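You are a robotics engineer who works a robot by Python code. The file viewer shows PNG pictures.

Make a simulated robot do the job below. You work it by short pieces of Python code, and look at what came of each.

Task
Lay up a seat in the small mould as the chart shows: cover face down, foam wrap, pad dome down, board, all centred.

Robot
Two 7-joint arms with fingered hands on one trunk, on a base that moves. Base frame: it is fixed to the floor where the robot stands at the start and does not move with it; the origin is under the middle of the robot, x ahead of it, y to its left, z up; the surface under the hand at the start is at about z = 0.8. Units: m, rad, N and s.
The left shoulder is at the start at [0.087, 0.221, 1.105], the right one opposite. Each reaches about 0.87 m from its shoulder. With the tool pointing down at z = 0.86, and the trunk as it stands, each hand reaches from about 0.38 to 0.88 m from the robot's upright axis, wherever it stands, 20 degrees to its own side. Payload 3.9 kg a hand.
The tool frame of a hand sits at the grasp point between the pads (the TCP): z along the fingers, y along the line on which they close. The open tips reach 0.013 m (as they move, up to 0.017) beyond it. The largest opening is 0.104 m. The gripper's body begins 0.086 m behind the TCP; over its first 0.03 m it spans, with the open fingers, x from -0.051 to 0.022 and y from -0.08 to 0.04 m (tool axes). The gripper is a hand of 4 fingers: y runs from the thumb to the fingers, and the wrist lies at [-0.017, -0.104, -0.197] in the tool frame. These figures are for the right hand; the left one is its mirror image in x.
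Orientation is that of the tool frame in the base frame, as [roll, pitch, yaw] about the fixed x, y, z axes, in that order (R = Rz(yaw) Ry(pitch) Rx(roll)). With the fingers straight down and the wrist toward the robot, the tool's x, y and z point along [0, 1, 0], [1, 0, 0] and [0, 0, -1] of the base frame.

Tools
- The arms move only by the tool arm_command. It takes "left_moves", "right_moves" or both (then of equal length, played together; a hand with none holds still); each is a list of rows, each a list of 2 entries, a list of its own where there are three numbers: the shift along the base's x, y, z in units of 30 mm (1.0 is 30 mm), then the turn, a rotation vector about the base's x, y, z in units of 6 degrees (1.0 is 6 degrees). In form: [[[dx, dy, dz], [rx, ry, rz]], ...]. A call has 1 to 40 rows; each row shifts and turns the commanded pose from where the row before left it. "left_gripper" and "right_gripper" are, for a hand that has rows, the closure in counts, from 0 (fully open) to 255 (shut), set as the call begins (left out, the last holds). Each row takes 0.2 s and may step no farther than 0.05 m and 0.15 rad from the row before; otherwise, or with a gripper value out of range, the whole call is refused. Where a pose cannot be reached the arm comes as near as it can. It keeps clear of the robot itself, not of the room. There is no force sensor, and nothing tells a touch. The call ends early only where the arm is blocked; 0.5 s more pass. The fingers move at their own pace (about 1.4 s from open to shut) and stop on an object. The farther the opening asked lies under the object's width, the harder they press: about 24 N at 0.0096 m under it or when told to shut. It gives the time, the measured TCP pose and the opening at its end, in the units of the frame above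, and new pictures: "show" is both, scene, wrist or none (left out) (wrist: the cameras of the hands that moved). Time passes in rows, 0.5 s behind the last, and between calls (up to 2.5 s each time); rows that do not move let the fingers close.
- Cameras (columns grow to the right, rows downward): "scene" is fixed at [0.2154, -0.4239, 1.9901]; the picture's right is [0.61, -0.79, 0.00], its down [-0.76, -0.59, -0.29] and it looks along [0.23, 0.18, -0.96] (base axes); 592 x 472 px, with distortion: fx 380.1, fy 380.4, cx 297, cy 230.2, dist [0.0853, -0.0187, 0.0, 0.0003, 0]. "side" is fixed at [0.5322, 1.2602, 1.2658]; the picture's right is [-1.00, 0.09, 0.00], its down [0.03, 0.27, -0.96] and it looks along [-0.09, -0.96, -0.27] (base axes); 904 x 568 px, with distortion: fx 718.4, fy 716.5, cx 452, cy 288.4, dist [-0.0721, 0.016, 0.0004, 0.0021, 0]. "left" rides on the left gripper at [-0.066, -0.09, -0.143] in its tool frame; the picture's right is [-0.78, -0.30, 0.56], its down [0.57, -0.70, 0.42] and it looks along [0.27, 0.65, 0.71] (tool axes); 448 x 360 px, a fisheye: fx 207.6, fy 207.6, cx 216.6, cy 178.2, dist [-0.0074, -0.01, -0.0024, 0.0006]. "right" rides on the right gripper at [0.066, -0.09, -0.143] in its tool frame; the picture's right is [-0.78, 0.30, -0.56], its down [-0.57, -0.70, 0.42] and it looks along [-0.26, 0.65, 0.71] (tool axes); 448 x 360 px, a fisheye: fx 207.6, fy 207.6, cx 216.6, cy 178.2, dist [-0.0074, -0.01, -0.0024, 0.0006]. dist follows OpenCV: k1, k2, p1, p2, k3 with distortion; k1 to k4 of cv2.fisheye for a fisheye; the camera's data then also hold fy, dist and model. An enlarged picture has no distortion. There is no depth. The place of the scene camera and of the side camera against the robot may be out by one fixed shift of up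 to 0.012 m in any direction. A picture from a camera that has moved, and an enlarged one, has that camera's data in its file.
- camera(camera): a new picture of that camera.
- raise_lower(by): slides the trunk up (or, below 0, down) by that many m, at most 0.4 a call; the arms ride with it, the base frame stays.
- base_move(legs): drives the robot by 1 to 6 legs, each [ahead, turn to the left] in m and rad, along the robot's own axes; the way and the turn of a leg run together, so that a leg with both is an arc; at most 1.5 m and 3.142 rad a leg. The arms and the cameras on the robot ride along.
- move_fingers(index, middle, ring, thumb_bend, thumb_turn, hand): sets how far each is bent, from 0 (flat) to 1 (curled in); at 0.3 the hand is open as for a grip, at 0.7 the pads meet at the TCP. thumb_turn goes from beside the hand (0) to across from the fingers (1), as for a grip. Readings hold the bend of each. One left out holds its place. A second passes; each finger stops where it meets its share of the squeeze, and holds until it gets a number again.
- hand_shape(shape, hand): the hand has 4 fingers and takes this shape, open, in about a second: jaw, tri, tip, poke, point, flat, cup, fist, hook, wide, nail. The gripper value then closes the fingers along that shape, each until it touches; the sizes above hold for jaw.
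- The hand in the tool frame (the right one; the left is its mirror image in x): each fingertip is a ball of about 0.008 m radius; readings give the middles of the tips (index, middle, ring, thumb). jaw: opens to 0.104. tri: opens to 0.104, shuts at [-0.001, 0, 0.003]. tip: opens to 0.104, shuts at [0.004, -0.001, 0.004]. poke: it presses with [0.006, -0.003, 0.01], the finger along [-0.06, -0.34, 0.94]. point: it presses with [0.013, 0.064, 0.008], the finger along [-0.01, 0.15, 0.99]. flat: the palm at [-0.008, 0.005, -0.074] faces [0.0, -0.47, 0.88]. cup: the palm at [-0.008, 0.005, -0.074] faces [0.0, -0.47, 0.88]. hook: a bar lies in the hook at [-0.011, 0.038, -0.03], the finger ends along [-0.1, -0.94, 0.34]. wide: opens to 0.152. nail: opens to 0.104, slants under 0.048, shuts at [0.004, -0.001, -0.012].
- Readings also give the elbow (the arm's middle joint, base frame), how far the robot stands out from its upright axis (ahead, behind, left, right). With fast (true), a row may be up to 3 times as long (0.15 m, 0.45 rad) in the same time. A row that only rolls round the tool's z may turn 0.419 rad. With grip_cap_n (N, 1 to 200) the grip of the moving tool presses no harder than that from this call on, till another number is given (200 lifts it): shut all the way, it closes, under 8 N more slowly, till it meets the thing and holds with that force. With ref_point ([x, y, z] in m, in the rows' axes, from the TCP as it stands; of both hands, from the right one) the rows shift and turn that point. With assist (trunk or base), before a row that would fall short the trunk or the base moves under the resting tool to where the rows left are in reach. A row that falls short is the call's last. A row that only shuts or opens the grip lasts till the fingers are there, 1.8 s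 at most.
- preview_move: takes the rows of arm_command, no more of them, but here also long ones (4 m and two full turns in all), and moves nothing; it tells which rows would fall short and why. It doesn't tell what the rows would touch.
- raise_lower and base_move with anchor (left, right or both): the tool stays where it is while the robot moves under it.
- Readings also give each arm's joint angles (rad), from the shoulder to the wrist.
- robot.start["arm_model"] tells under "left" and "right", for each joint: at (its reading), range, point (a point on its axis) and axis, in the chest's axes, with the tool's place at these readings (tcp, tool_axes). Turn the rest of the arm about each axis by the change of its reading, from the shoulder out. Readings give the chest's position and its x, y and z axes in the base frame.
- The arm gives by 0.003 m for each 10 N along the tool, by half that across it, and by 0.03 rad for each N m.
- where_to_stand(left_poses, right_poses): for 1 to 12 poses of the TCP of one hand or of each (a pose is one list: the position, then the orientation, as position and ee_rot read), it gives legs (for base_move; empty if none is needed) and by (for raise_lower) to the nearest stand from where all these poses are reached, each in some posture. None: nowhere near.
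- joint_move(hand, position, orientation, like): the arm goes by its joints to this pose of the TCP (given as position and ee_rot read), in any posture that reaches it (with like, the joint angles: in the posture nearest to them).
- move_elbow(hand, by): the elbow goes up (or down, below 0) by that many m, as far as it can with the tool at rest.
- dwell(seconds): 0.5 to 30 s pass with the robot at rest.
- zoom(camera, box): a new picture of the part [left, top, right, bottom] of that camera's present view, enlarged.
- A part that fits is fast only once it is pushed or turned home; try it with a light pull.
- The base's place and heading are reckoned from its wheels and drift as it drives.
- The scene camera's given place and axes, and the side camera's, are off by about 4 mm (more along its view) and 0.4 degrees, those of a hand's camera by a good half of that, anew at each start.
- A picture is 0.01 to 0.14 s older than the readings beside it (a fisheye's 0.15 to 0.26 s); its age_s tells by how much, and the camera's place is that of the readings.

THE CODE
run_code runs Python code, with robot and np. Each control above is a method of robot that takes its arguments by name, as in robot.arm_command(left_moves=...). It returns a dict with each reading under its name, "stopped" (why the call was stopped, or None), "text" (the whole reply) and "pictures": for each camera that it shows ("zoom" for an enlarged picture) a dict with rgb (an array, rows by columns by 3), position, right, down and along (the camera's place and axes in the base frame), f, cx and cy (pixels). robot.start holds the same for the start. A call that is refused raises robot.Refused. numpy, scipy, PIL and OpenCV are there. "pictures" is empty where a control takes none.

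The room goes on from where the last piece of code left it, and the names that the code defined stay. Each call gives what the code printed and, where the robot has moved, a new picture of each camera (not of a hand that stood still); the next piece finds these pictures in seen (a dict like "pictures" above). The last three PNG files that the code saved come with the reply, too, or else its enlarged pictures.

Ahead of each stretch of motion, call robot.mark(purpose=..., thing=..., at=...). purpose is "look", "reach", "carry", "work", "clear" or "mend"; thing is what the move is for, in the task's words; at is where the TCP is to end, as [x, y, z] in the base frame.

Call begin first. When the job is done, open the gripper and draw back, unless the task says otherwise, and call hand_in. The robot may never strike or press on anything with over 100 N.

Request:
begin()

```text
The code runs in /workdir/runs/start0.
time_s: 0.0
left_position: [0.5463, 0.2656, 1.139]
left_ee_rot: [-3.141, 0.001, 1.571]
left_grip_width: 0.1037
left_shape: jaw
left_bend: [0.3, 0.3, 0.3, 0.3, 0.98]
left_fingertips: [[-0.0126, 0.0581, 0.0029], [0.0111, 0.0603, 0.004], [0.0349, 0.0604, 0.0009], [-0.0002, -0.06, 0.0008]]
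left_joint angles: [0.939, 0.986, -0.098, 2.044, 1.077, -2.009, 0.73]
left_elbow: [0.2854, 0.4274, 1.0527]
right_position: [0.5252, -0.2643, 1.1182]
right_ee_rot: [3.141, 0.0, 1.568]
right_grip_width: 0.1038
right_shape: jaw
right_bend: [0.3, 0.3, 0.3, 0.3, 0.98]
right_fingertips: [[0.012, 0.0589, 0.0028], [-0.0109, 0.0602, 0.0035], [-0.0346, 0.0595, 0.0003], [-0.0004, -0.0599, 0.0001]]
right_joint angles: [1.115, 1.646, -0.555, 2.194, 1.529, -1.452, 0.904]
right_elbow: [0.1722, -0.489, 1.1793]
trunk travel left (down, up): [-0.55, 0.39]
robot x, y, heading: [-0.0003, 0.0005, -0.004]
stands out: [0.623, 0.235, 0.506, 0.559]
chest position: [-0.0007, -0.0002, 1.0973]
chest axes: [[1.0, 0.0, -0.0002], [0.0, 1.0, 0.0], [0.0002, 0.0, 1.0]]
at 0 s; pictures: scene, right, left, side
```

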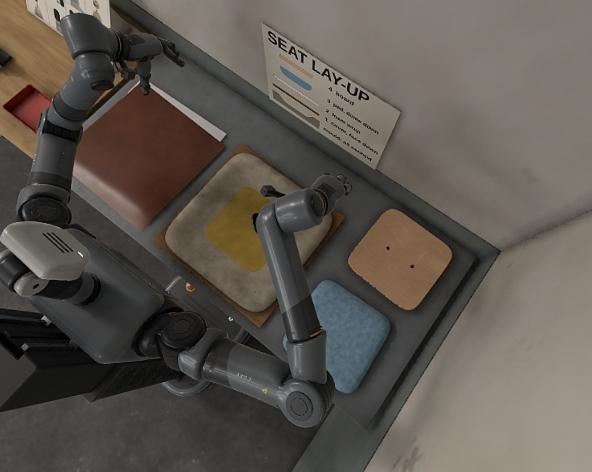

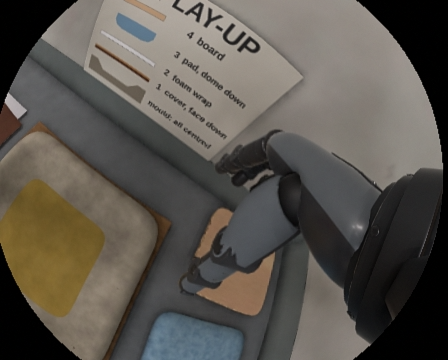

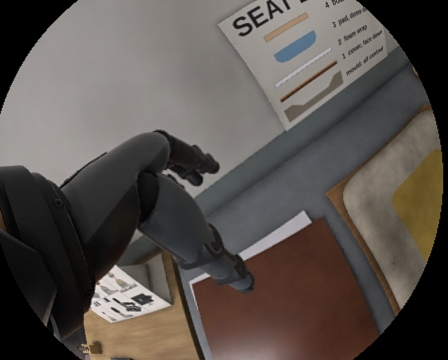

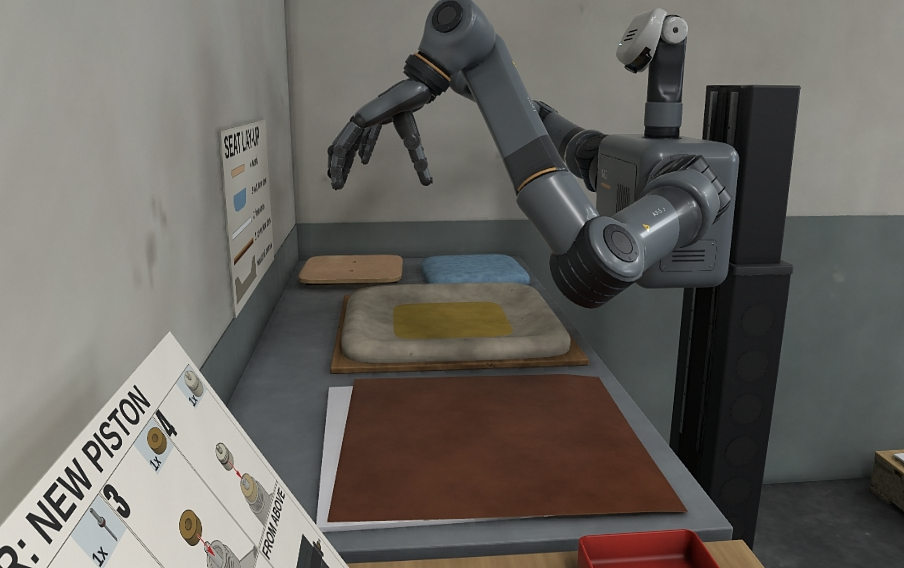

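```python
import numpy as np, cv2
from PIL import Image
print(robot.start.keys())
for k,v in robot.start['pictures'].items():
    print(k,{a:(b if a!='rgb' else b.shape) for a,b in v.items()})
z=robot.zoom(camera='scene',box=[250,10,420,180]); Image.fromarray(z['pictures']['zoom']['rgb']).save('a.png')
print({a:(b if a!='rgb' else b.shape) for a,b in z['pictures']['zoom'].items()})
z=robot.zoom(camera='scene',box=[50,60,250,240]); Image.fromarray(z['pictures']['zoom']['rgb']).save('b.png')
z=robot.zoom(camera='scene',box=[270,190,480,410]); Image.fromarray(z['pictures']['zoom']['rgb']).save('c.png')
print(robot.start['arm_model'])
```

```text
dict_keys(['stopped', 'text', 'time_s', 'left_position', 'left_ee_rot', 'left_grip_width', 'left_shape', 'left_bend', 'left_fingertips', 'left_joint angles', 'left_elbow', 'right_position', 'right_ee_rot', 'right_grip_width', 'right_shape', 'right_bend', 'right_fingertips', 'right_joint angles', 'right_elbow', 'trunk travel left (down, up)', 'robot x, y, heading', 'stands out', 'chest position', 'chest axes', 'pictures', 'arm_model'])
scene {'position': array([ 0.2154, -0.4239,  1.9901]), 'right': array([ 0.6126, -0.7904,  0.    ]), 'down': array([-0.7566, -0.5864, -0.2892]), 'along': array([ 0.2286,  0.1772, -0.9573]), 'f': 380.1, 'cx': 297.0, 'cy': 230.2, 'fy': 380.4, 'dist': array([ 0.0853, -0.0187,  0.    ,  0.0003,  0.    ]), 'model': 'radial', 'age_s': 0.032, 'rgb': (472, 592, 3)}
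right {'position': array([ 0.4361, -0.1959,  1.2624]), 'right': array([ 0.2956, -0.7765,  0.5565]), 'down': array([-0.7037, -0.571 , -0.423 ]), 'along': array([ 0.6461, -0.2665, -0.7151]), 'f': 207.6, 'cx': 216.6, 'cy': 178.2, 'fy': 207.6, 'dist': array([-0.0074, -0.01  , -0.0024,  0.0006]), 'model': 'fisheye', 'age_s': 0.23, 'rgb': (360, 448, 3)}
left {'position': array([0.4542, 0.1963, 1.2829]), 'right': array([-0.2977, -0.775 , -0.5575]), 'down': array([-0.7015,  0.5736, -0.4229]), 'along': array([ 0.6475,  0.2652, -0.7144]), 'f': 207.6, 'cx': 216.6, 'cy': 178.2, 'fy': 207.6, 'dist': array([-0.0074, -0.01  , -0.0024,  0.0006]), 'model': 'fisheye', 'age_s': 0.217, 'rgb': (360, 448, 3)}
side {'position': array([0.5322, 1.2602, 1.2658]), 'right': array([-0.9958,  0.0913,  0.    ]), 'down': array([ 0.025 ,  0.2728, -0.9617]), 'along': array([-0.0878, -0.9577, -0.2739]), 'f': 718.4, 'cx': 452.0, 'cy': 288.4, 'fy': 716.5, 'dist': array([-0.0721,  0.016 ,  0.0004,  0.0021,  0.    ]), 'model': 'radial', 'age_s': 0.033, 'rgb': (568, 904, 3)}
{'position': array([ 0.2154, -0.4239,  1.9901]), 'right': array([ 0.6126, -0.7904,  0.    ]), 'down': array([-0.7566, -0.5864, -0.2892]), 'along': array([ 0.2286,  0.1772, -0.9573]), 'f': 1098.7, 'cx': 187.7, 'cy': 619.7, 'age_s': 0.032, 'rgb': (476, 592, 3)}
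{'left': {'at': [0.93864, 0.98559, -0.09844, 2.04361, 1.07669, -2.00957, 0.7292], 'range': [[-1.15192, 2.96706], [-0.40143, 2.56563], [-2.56563, 2.56563], [0.03491, 2.51327], [-2.86234, 2.86234], [-2.00713, 2.00713], [-3.00197, 3.00197]], 'point': [[0.0698, 0.1536, 0.0001], [0.0864, 0.2206, 0.0081], [0.1406, 0.2848, -0.0136], [0.286, 0.4257, -0.043], [0.3421, 0.3754, 0.0413], [0.4406, 0.2815, 0.2388], [0.4737, 0.2816, 0.1948]], 'axis': [[0.0001, -0.9553, -0.2955], [0.5908, -0.2384, 0.7708], [-0.6245, -0.7401, 0.2498], [0.4503, -0.6024, -0.659], [-0.2838, 0.6033, -0.7453], [-0.5317, -0.7459, -0.4012], [-0.6018, -0.0006, 0.7986]], 'slides': [False, False, False, False, False, False, False], 'tcp': [0.5451, 0.2649, 0.0422], 'tool_axes': [[-0.0005, 1.0, 0.0004], [1.0, 0.0005, 0.0], [0.0, 0.0004, -1.0]]}, 'right': {'at': [1.11544, 1.64654, -0.55571, 2.19336, 1.52856, -1.45194, 0.90443], 'range': [[-1.15192, 2.96706], [-0.40143, 2.56563], [-2.56563, 2.56563], [0.03491, 2.51327], [-2.86234, 2.86234], [-2.00713, 2.00713], [-3.00197, 3.00197]], 'point': [[0.0698, -0.1535, 0.0001], [0.0883, -0.2196, 0.0111], [0.1056, -0.3029, 0.028], [0.1709, -0.4893, 0.0816], [0.2516, -0.4228, 0.1246], [0.4205, -0.2801, 0.2175], [0.4536, -0.2801, 0.1735]], 'axis': [[-0.0001, -0.9553, 0.2955], [-0.4397, -0.2654, -0.8581], [0.1996, -0.9603, 0.1948], [-0.5119, 0.0673, 0.8564], [0.5624, 0.7798, 0.2749], [0.6271, -0.619, 0.4729], [0.6018, -0.0004, -0.7987]], 'slides': [False, False, False, False, False, False, False], 'tcp': [0.525, -0.2634, 0.0209], 'tool_axes': [[0.0011, 1.0, 0.0003], [1.0, -0.0011, -0.0001], [-0.0001, 0.0003, -1.0]]}}
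at 0 s; pictures: a.png, b.png, c.png
```

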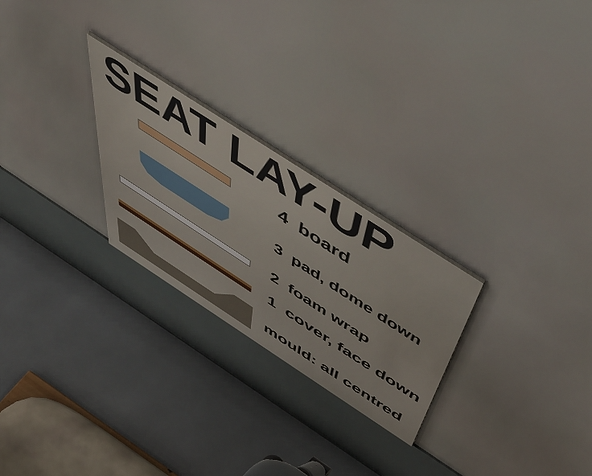

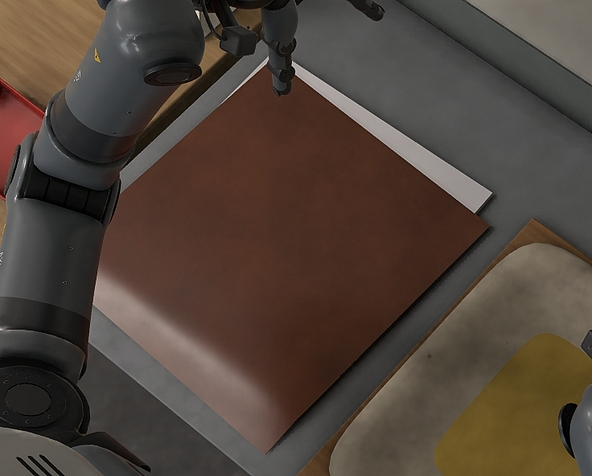

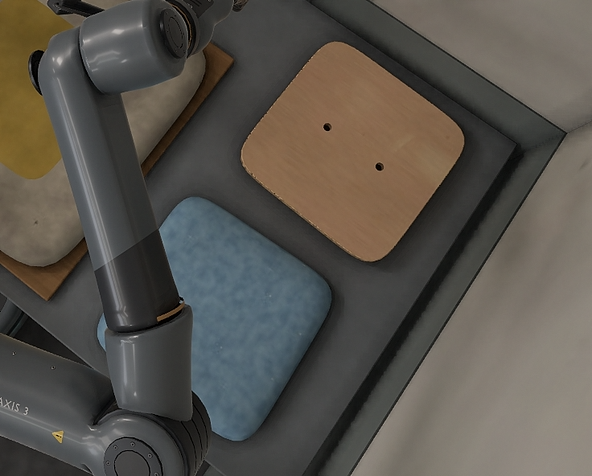

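```python
def Z(cam,box,name):
    z=robot.zoom(camera=cam,box=box)['pictures']['zoom']; Image.fromarray(z['rgb']).save(name); return z
zs1=Z('side',[290,230,550,310],'a.png')
zs2=Z('side',[310,260,610,400],'b.png')
zs3=Z('side',[300,350,720,560],'c.png')
```

```text
at 0 s; pictures: a.png, b.png, c.png
```

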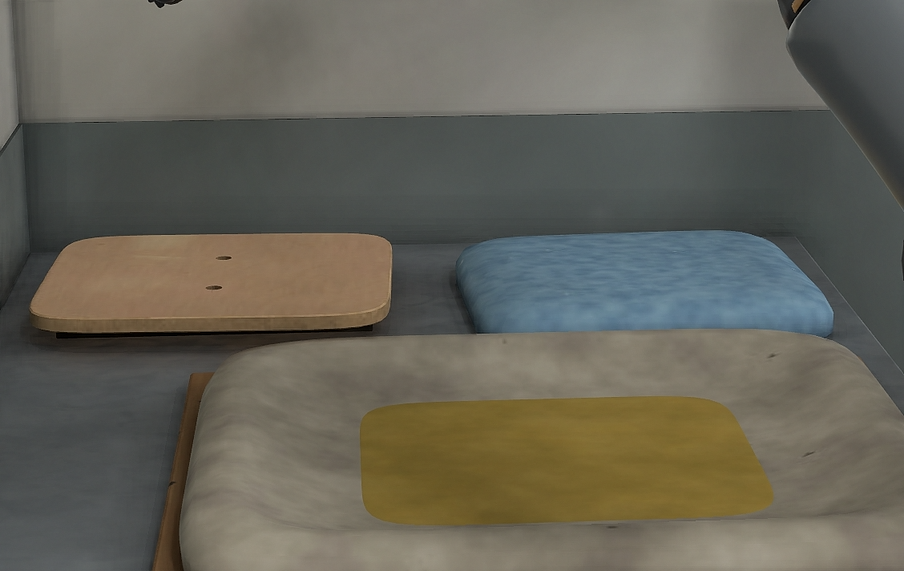

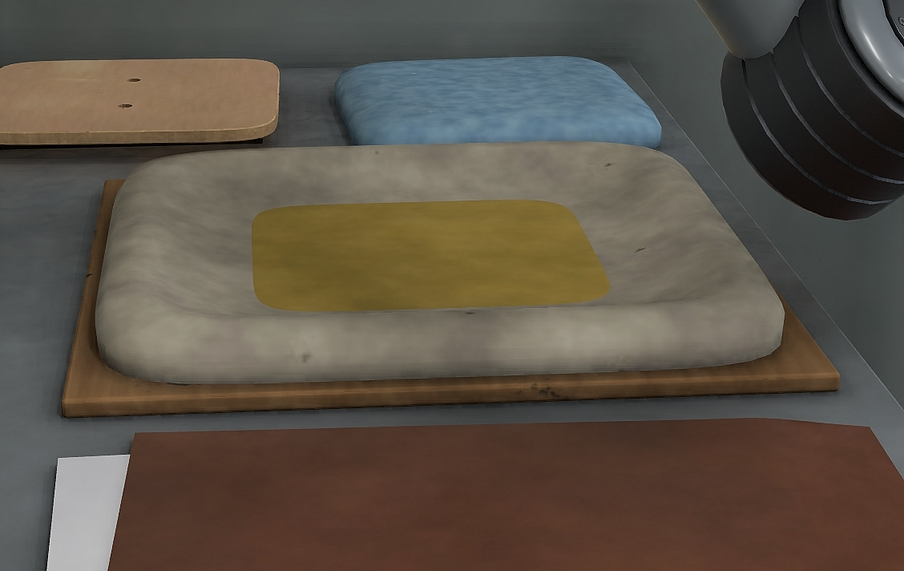

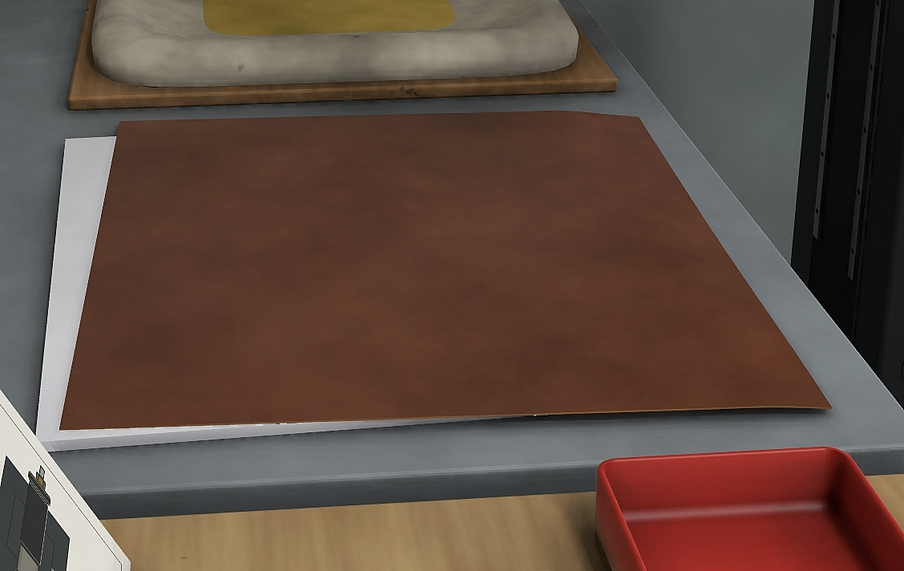

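```python
Z('scene',[265,45,335,135],'a.png')
Z('side',[560,470,700,540],'b.png')
Z('side',[305,480,445,545],'c.png')
```

```text
at 0 s; pictures: a.png, b.png, c.png
```

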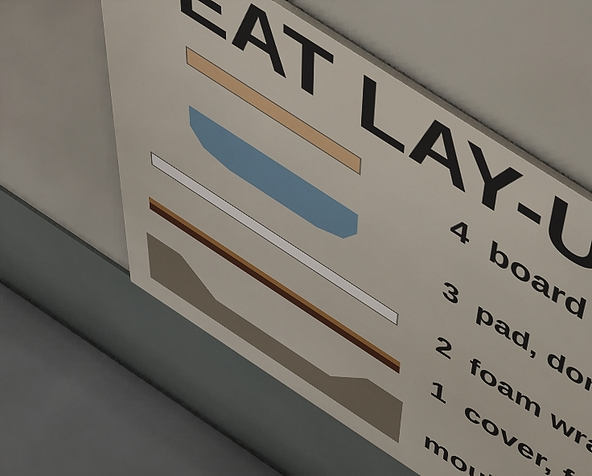

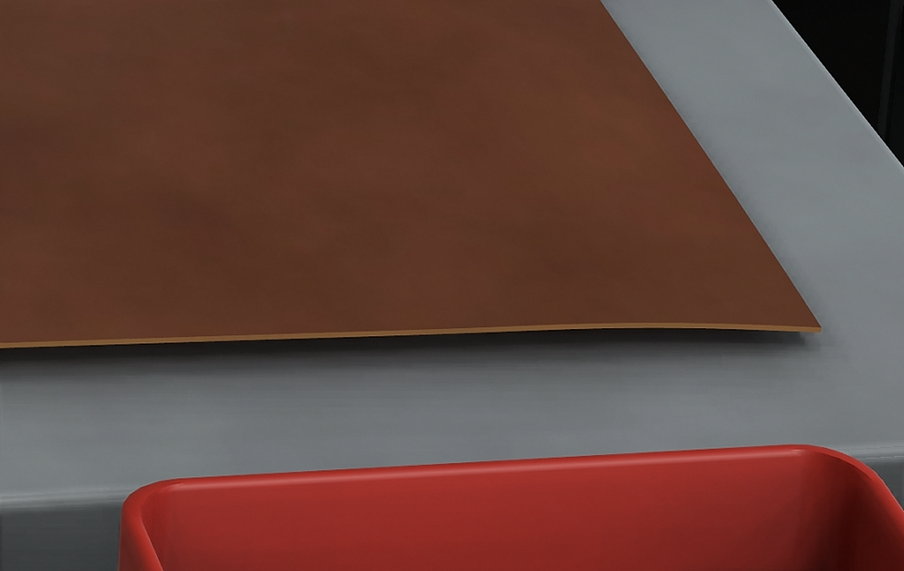

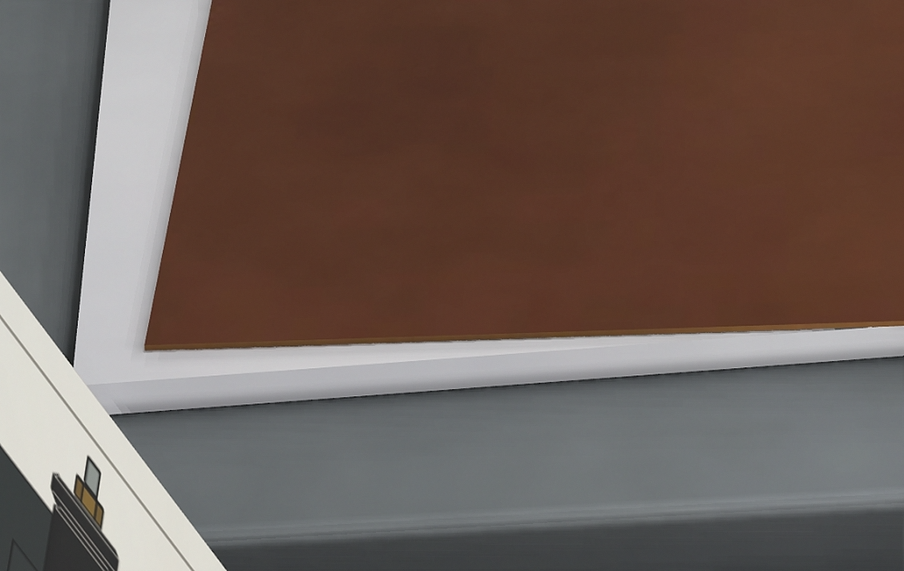

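```python
Z('side',[410,235,545,300],'a.png')
Z('side',[290,235,425,300],'b.png')
Z('side',[520,350,640,420],'c.png')
```

```text
at 0 s; pictures: a.png, b.png, c.png
```

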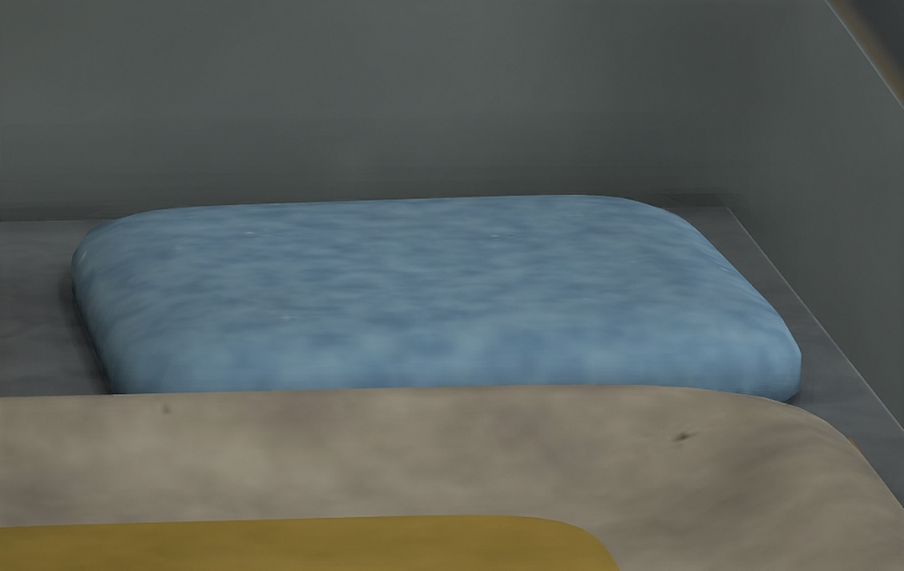

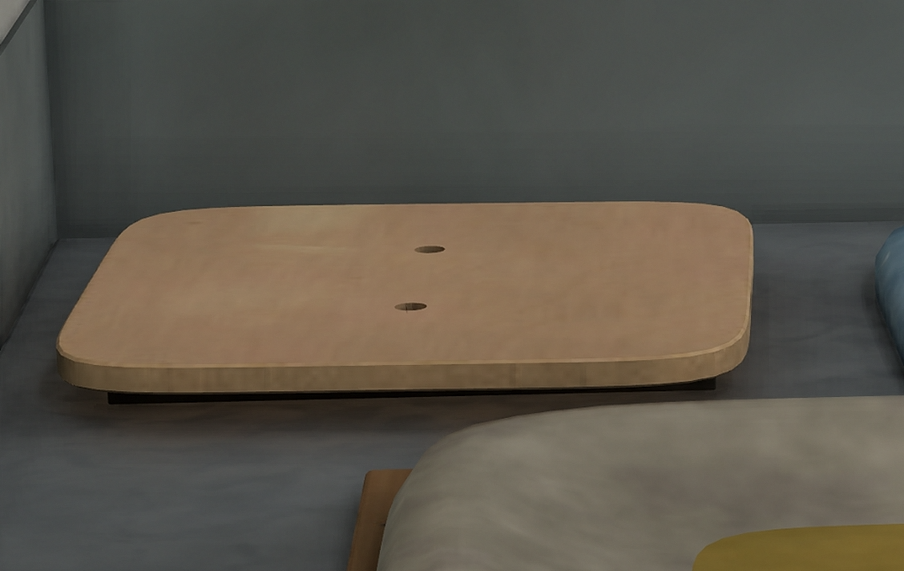

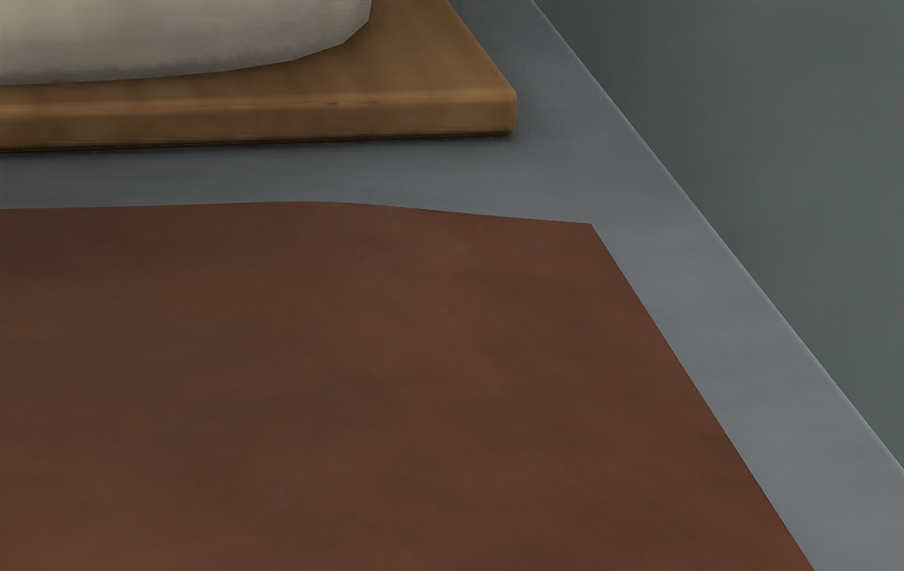

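```python
def ray(p,u,v):
    fx=p['f']; fy=p.get('fy',fx)
    K=np.array([[fx,0,p['cx']],[0,fy,p['cy']],[0,0,1.]])
    if 'dist' in p and p.get('dist') is not None:
        pt=np.array([[[u,v]]],float)
        if p['model']=='fisheye': xy=cv2.fisheye.undistortPoints(pt,K,np.array(p['dist'],float))[0,0]
        else: xy=cv2.undistortPoints(pt,K,np.array(p['dist'],float))[0,0]
    else: xy=[(u-p['cx'])/fx,(v-p['cy'])/fy]
    d=xy[0]*np.array(p['right'])+xy[1]*np.array(p['down'])+np.array(p['along'])
    return np.array(p['position']),d/np.linalg.norm(d)
def onz(p,u,v,z):
    o,d=ray(p,u,v); return o+d*(z-o[2])/d[2]
def tri(*obs):
    A=np.zeros((3,3));b=np.zeros(3);rs=[]
    for p,u,v in obs:
        o,d=ray(p,u,v);M=np.eye(3)-np.outer(d,d);A+=M;b+=M@o;rs.append((o,M))
    x=np.linalg.solve(A,b); return x,[np.linalg.norm(M@(x-o)) for o,M in rs]
def proj(p,X):
    X=np.atleast_2d(np.array(X,float)); R=np.array([p['right'],p['down'],p['along']]); c=(X-np.array(p['position']))@R.T
    fx=p['f']; fy=p.get('fy',fx); K=np.array([[fx,0,p['cx']],[0,fy,p['cy']],[0,0,1.]])
    if 'dist' in p and p.get('dist') is not None:
        if p['model']=='fisheye': return cv2.fisheye.projectPoints(c[None],np.zeros(3),np.zeros(3),K,np.array(p['dist'],float))[0][0]
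        return cv2.projectPoints(c,np.zeros(3),np.zeros(3),K,np.array(p['dist'],float))[0][:,0]
    return np.c_[c[:,0]/c[:,2]*fx+p['cx'],c[:,1]/c[:,2]*fy+p['cy']]
def ortho(p,xr,yr,z,s=0.001,grid=0.05,gain=1.3):
    # picture: up = +x, left = +y
    xs=np.arange(xr[1],xr[0],-s); ys=np.arange(yr[1],yr[0],-s)
    X,Y=np.meshgrid(xs,ys,indexing='ij'); P=np.c_[X.ravel(),Y.ravel(),np.full(X.size,z)]
    uv=proj(p,P).astype(np.float32).reshape(len(xs),len(ys),2)
    im=cv2.remap(np.ascontiguousarray(p['rgb']),uv[...,0],uv[...,1],cv2.INTER_CUBIC)
    im=np.clip(im*gain,0,255).astype(np.uint8)
    if grid:
        ov=im.copy()
        for x in np.arange(np.ceil(xr[0]/grid)*grid,xr[1],grid):
            r=int(round((xr[1]-x)/s)); cv2.line(ov,(0,r),(im.shape[1],r),(0,255,0),1); cv2.putText(im,'%.2f'%x,(2,r-2),0,0.4,(255,255,0),1);cv2.putText(ov,'%.2f'%x,(2,r-2),0,0.4,(255,255,0),1)
        for y in np.arange(np.ceil(yr[0]/grid)*grid,yr[1],grid):
            c=int(round((yr[1]-y)/s)); cv2.line(ov,(c,0),(c,im.shape[0]),(0,255,0),1); cv2.putText(im,'%.2f'%y,(c+2,12),0,0.4,(255,255,0),1);cv2.putText(ov,'%.2f'%y,(c+2,12),0,0.4,(255,255,0),1)
        im=cv2.addWeighted(im,0.75,ov,0.25,0)
    return im
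def save(im,n): Image.fromarray(im).save(n)
np.set_printoptions(precision=4,suppress=True)
zb=Z('scene',[50,60,250,240],'t.png'); zc=Z('scene',[270,190,480,410],'t.png')
print('hole1',tri((zc,327,127),(zs1,214,287.5)))
print('hole2',tri((zc,379,166.5),(zs1,224,258)))
print('cover far right',tri((zb,490,229),(zs3,119,121.5)))
print('cover near right',tri((zb,266,453),(zs3,638,117)))
print('wrap far right',tri((zb,493,193),(zs3,65,139)))
print('mould base far left top',tri((zb,532,218),(zs2,62,401)))
print('mould base far right top',tri((zc,234,59),(zs2,104,181)))
sc=robot.start['pictures']['scene']
save(ortho(sc,(0.1,0.9),(-0.8,0.7),0.8,0.00125),'a.png')
```

```text
hole1 (array([ 0.6234, -0.4698,  0.8233]), [np.float64(0.00034995578191625965), np.float64(0.00034995578191636796)])
hole2 (array([ 0.6203, -0.5604,  0.8228]), [np.float64(3.769844585599064e-05), np.float64(3.7698445855666735e-05)])
cover far right (array([0.5879, 0.174 , 0.8047]), [np.float64(0.004257058169033419), np.float64(0.004257058169033283)])
cover near right (array([0.1896, 0.1906, 0.8012]), [np.float64(0.001895481585041248), np.float64(0.0018954815850412542)])
wrap far right (array([0.6281, 0.2048, 0.8057]), [np.float64(0.0025066547046202537), np.float64(0.002506654704620136)])
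mould base far left top (array([0.6299, 0.1384, 0.8106]), [np.float64(0.0027955800785522036), np.float64(0.0027955800785520435)])
mould base far right top (array([ 0.6317, -0.3022,  0.8081]), [np.float64(0.001236719663621192), np.float64(0.0012367196636211164)])
at 0 s; pictures: t.png, a.png
```

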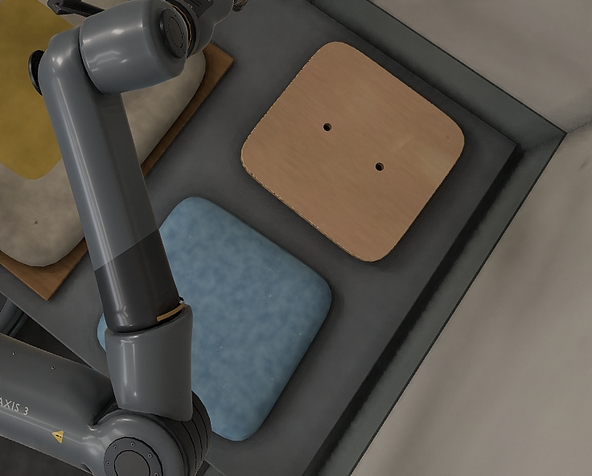

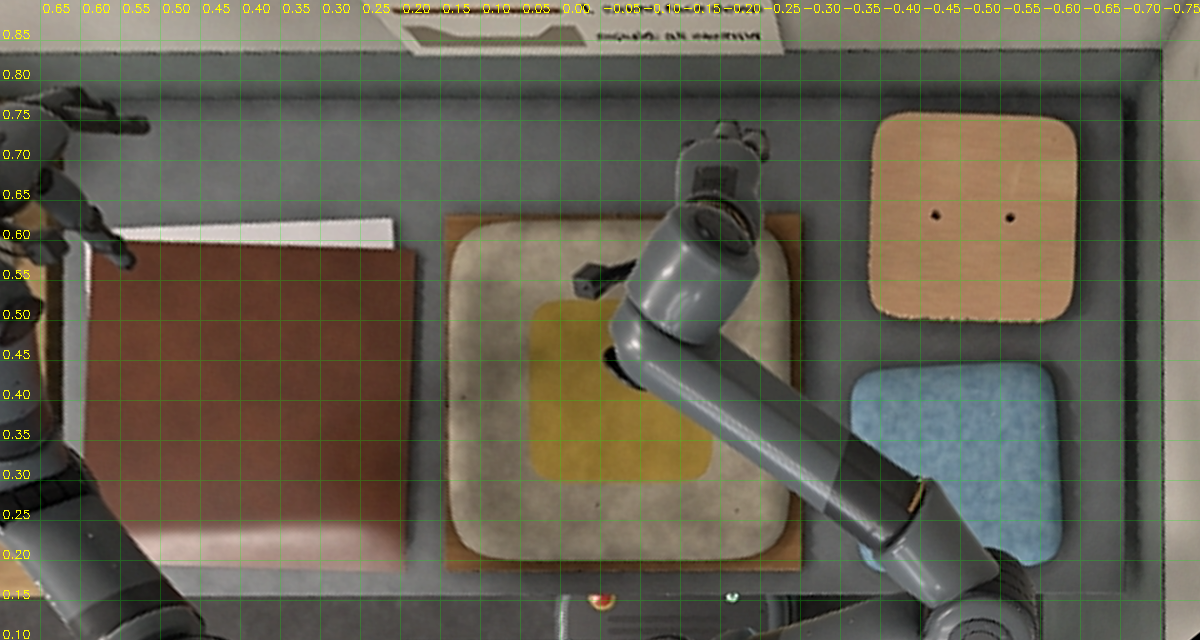

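```python
import time
zh=Z('side',[300,20,480,200],'a.png')
Z('side',[600,300,904,568],'b.png')
Z('scene',[100,240,300,420],'c.png')
print(robot.start['text'])
print([m for m in dir(robot) if not m.startswith('_')])
```

```text
time_s: 0.0
left_position: [0.5463, 0.2656, 1.139]
left_ee_rot: [-3.141, 0.001, 1.571]
left_grip_width: 0.1037
left_shape: jaw
left_bend: [0.3, 0.3, 0.3, 0.3, 0.98]
left_fingertips: [[-0.0126, 0.0581, 0.0029], [0.0111, 0.0603, 0.004], [0.0349, 0.0604, 0.0009], [-0.0002, -0.06, 0.0008]]
left_joint angles: [0.939, 0.986, -0.098, 2.044, 1.077, -2.009, 0.73]
left_elbow: [0.2854, 0.4274, 1.0527]
right_position: [0.5252, -0.2643, 1.1182]
right_ee_rot: [3.141, 0.0, 1.568]
right_grip_width: 0.1038
right_shape: jaw
right_bend: [0.3, 0.3, 0.3, 0.3, 0.98]
right_fingertips: [[0.012, 0.0589, 0.0028], [-0.0109, 0.0602, 0.0035], [-0.0346, 0.0595, 0.0003], [-0.0004, -0.0599, 0.0001]]
right_joint angles: [1.115, 1.646, -0.555, 2.194, 1.529, -1.452, 0.904]
right_elbow: [0.1722, -0.489, 1.1793]
trunk travel left (down, up): [-0.55, 0.39]
robot x, y, heading: [-0.0003, 0.0005, -0.004]
stands out: [0.623, 0.235, 0.506, 0.559]
chest position: [-0.0007, -0.0002, 1.0973]
chest axes: [[1.0, 0.0, -0.0002], [0.0, 1.0, 0.0], [0.0002, 0.0, 1.0]]
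['Refused', 'start']
at 0 s; pictures: a.png, b.png, c.png
```

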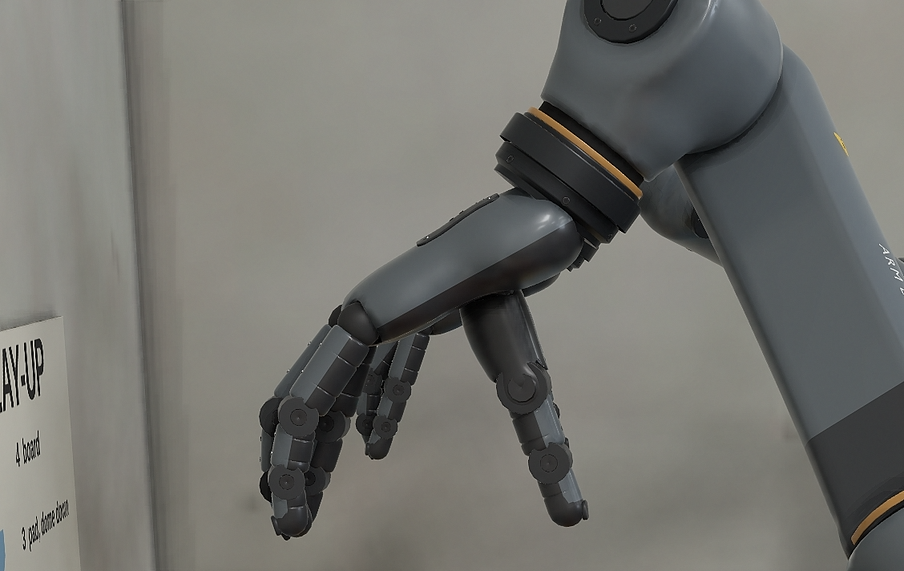

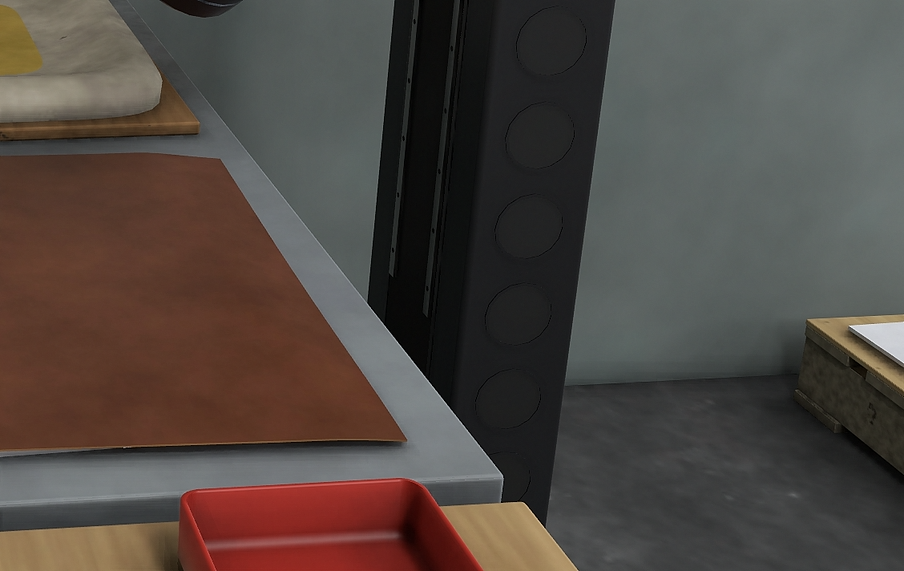

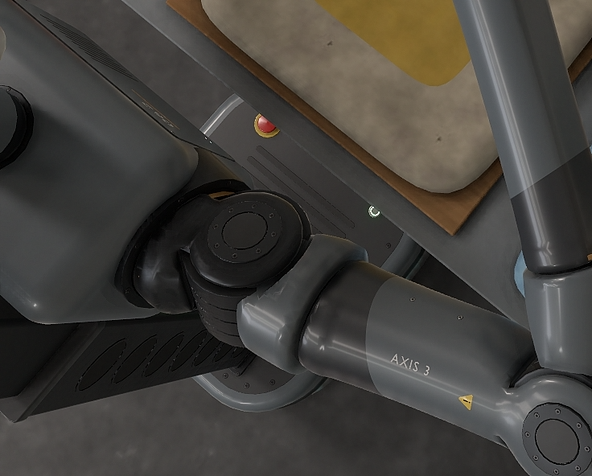

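```python
from scipy.spatial.transform import Rotation as Rot
def ony(p,u,v,y):
    o,d=ray(p,u,v); return o+d*(y-o[1])/d[1]
def onx(p,u,v,x):
    o,d=ray(p,u,v); return o+d*(x-o[0])/d[0]
S=robot.start
pL=np.array(S['left_position']); RL=Rot.from_euler('xyz',S['left_ee_rot']).as_matrix()
for n,(u,v,dy) in dict(ringtip=(292,521,.035),ringDIP=(289,483,.035),ringPIP=(297,417,.035),ringMCP=(358,322,.035),thtip=(566,508,0),thIP=(549,462,0),thMCP=(524,388,0),thbase=(492,300,0),j6=(632,2,0.05)).items():
    P=ony(zh,u,v,pL[1]+dy); print(n,RL.T@(P-pL))
print('tips proj',proj(zh,[pL+RL@np.array(t) for t in S['left_fingertips']]))
zh2=Z('side',[315,100,445,200],'a.png')
zm=Z('scene',[140,130,360,340],'b.png')
```

```text
ringtip [ 0.035   0.0502 -0.0001]
ringDIP [ 0.035   0.0508 -0.0162]
ringPIP [ 0.0349  0.0462 -0.0438]
ringMCP [ 0.0349  0.0193 -0.0827]
thtip [ 0.     -0.0686  0.0003]
thIP [-0.     -0.0613 -0.0201]
thMCP [-0.     -0.0508 -0.0524]
thbase [-0.0001 -0.0375 -0.09  ]
j6 [ 0.0498 -0.0945 -0.2075]
tips proj [[281.0411 513.6729]
 [272.4641 523.3712]
 [267.9721 523.6391]
 [546.598  509.2758]]
at 0 s; pictures: a.png, b.png
```

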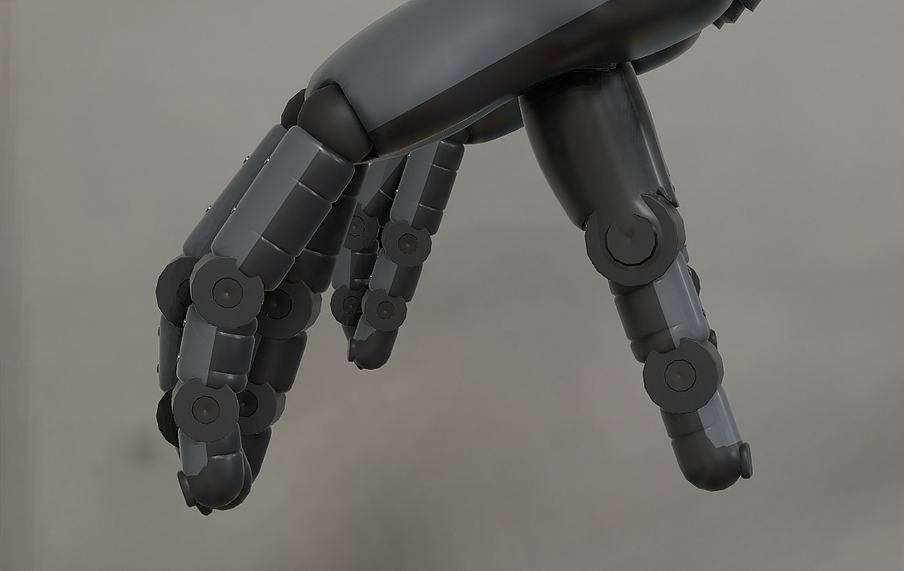

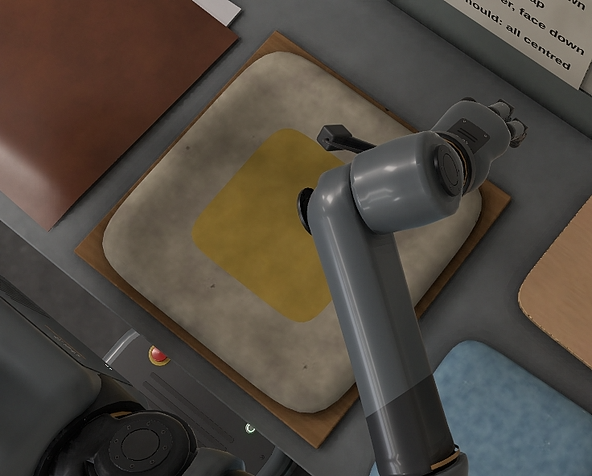

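```python
print(tri((zm,188,148),(zs2,305,358)))
print(tri((zm,213,285),(zs2,640,250)))
print(tri((zm,305,367),(zs2,608,164)))
print('base near left',tri((zm,75,250),(zs2,839,376)))
print('base near right', onz(zm,317,447,0.81))
zt=Z('scene',[120,35,200,105],'a.png')
print(proj(zt,[pL+RL@np.array(t) for t in S['left_fingertips']]))
zr=Z('right',[0,100,300,360],'b.png')
zl=Z('left',[170,90,448,360],'c.png')
```

```text
(array([0.4499, 0.1113, 0.8144]), [np.float64(0.047863267905710306), np.float64(0.04786326790571034)])
(array([ 0.2716, -0.055 ,  0.8247]), [np.float64(0.0016223745506093886), np.float64(0.001622374550609273)])
(array([ 0.2625, -0.2279,  0.8333]), [np.float64(0.0019989397446185807), np.float64(0.0019989397446184224)])
base near left (array([0.1915, 0.1364, 0.8097]), [np.float64(0.0019899155010921787), np.float64(0.001989915501092152)])
base near right [ 0.1902 -0.3032  0.81  ]
[[462.7797 180.2292]
 [422.3739 147.4995]
 [375.2321 110.6688]
 [224.1152 365.6454]]
at 0 s; pictures: a.png, b.png, c.png
```

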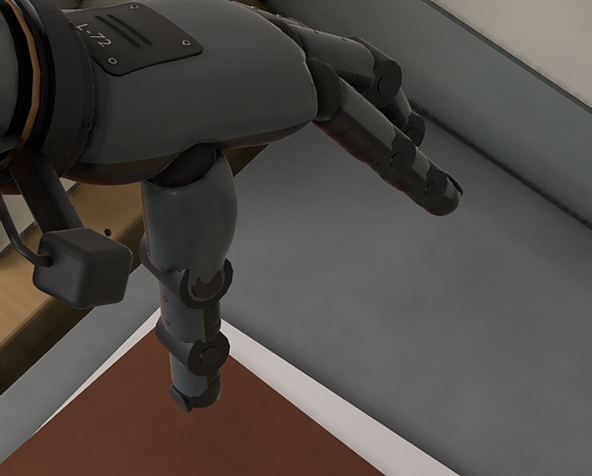

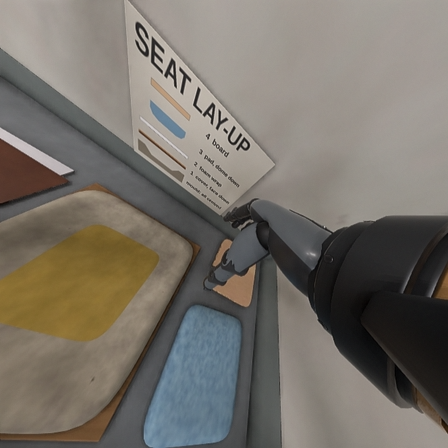

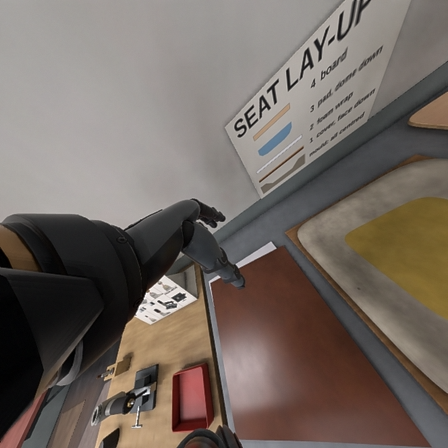

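```python
def tile(ims,cols):
    h=max(i.shape[0] for i in ims); w=max(i.shape[1] for i in ims)
    rows=(len(ims)+cols-1)//cols; T=np.zeros((rows*h,cols*w,3),np.uint8)
    for k,i in enumerate(ims): T[(k//cols)*h:(k//cols)*h+i.shape[0],(k%cols)*w:(k%cols)*w+i.shape[1]]=i
    return T
def ZZ(cam,box): return robot.zoom(camera=cam,box=[int(b) for b in box])['pictures']['zoom']
def br(im,g=1.4): return np.clip(im.astype(float)*g,0,255).astype(np.uint8)
c_sc=ZZ('scene',[195,110,275,174]); c_sd=ZZ('side',[300,345,400,408]); c_l=ZZ('left',[285,170,360,230]); c_r=ZZ('right',[0,85,75,145])
save(br(c_sc['rgb']),'a.png'); save(br(c_sd['rgb'],1.1),'b.png'); save(br(tile([c_l['rgb'],c_r['rgb']],2)),'c.png')
print(c_l['rgb'].shape,c_r['rgb'].shape)
```

```text
(448, 448, 3) (448, 448, 3)
at 0 s; pictures: a.png, b.png, c.png
```

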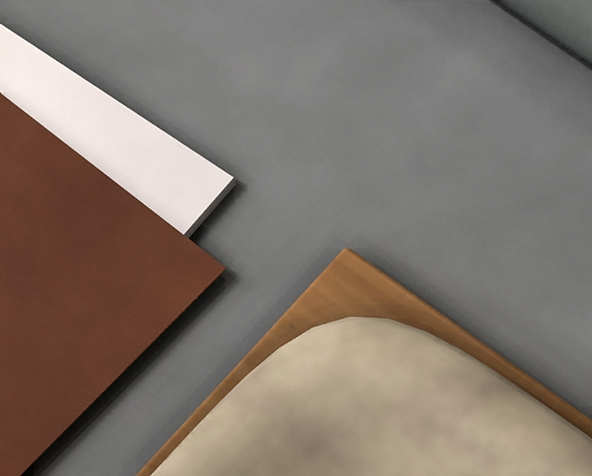

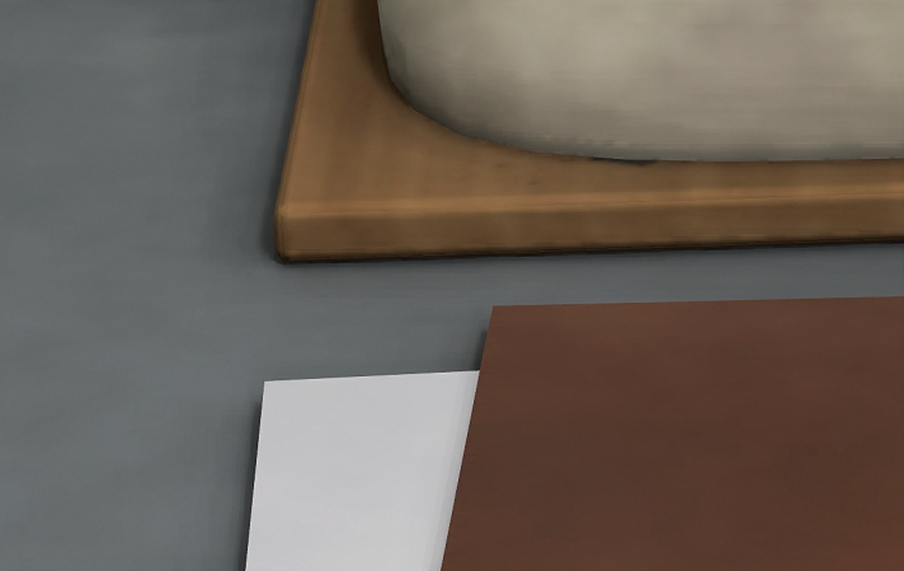

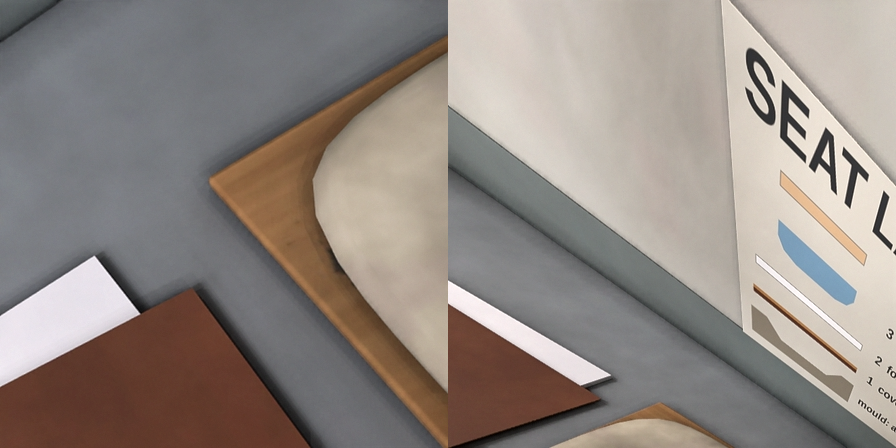

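```python
d_r=ZZ('right',[135,190,215,260]); e_r=ZZ('right',[170,50,320,180]); e_l=ZZ('left',[205,5,330,140])
d_sc=ZZ('scene',[315,185,395,249]); e_sc=ZZ('scene',[250,10,420,180]); e_sd=ZZ('side',[150,110,350,330])
save(br(tile([d_r['rgb'],e_r['rgb'],e_l['rgb']],3)),'a.png'); save(br(tile([d_sc['rgb'],e_sc['rgb']],2)),'b.png'); save(br(e_sd['rgb'],1.1),'c.png')
```

```text
at 0 s; pictures: a.png, b.png, c.png
```

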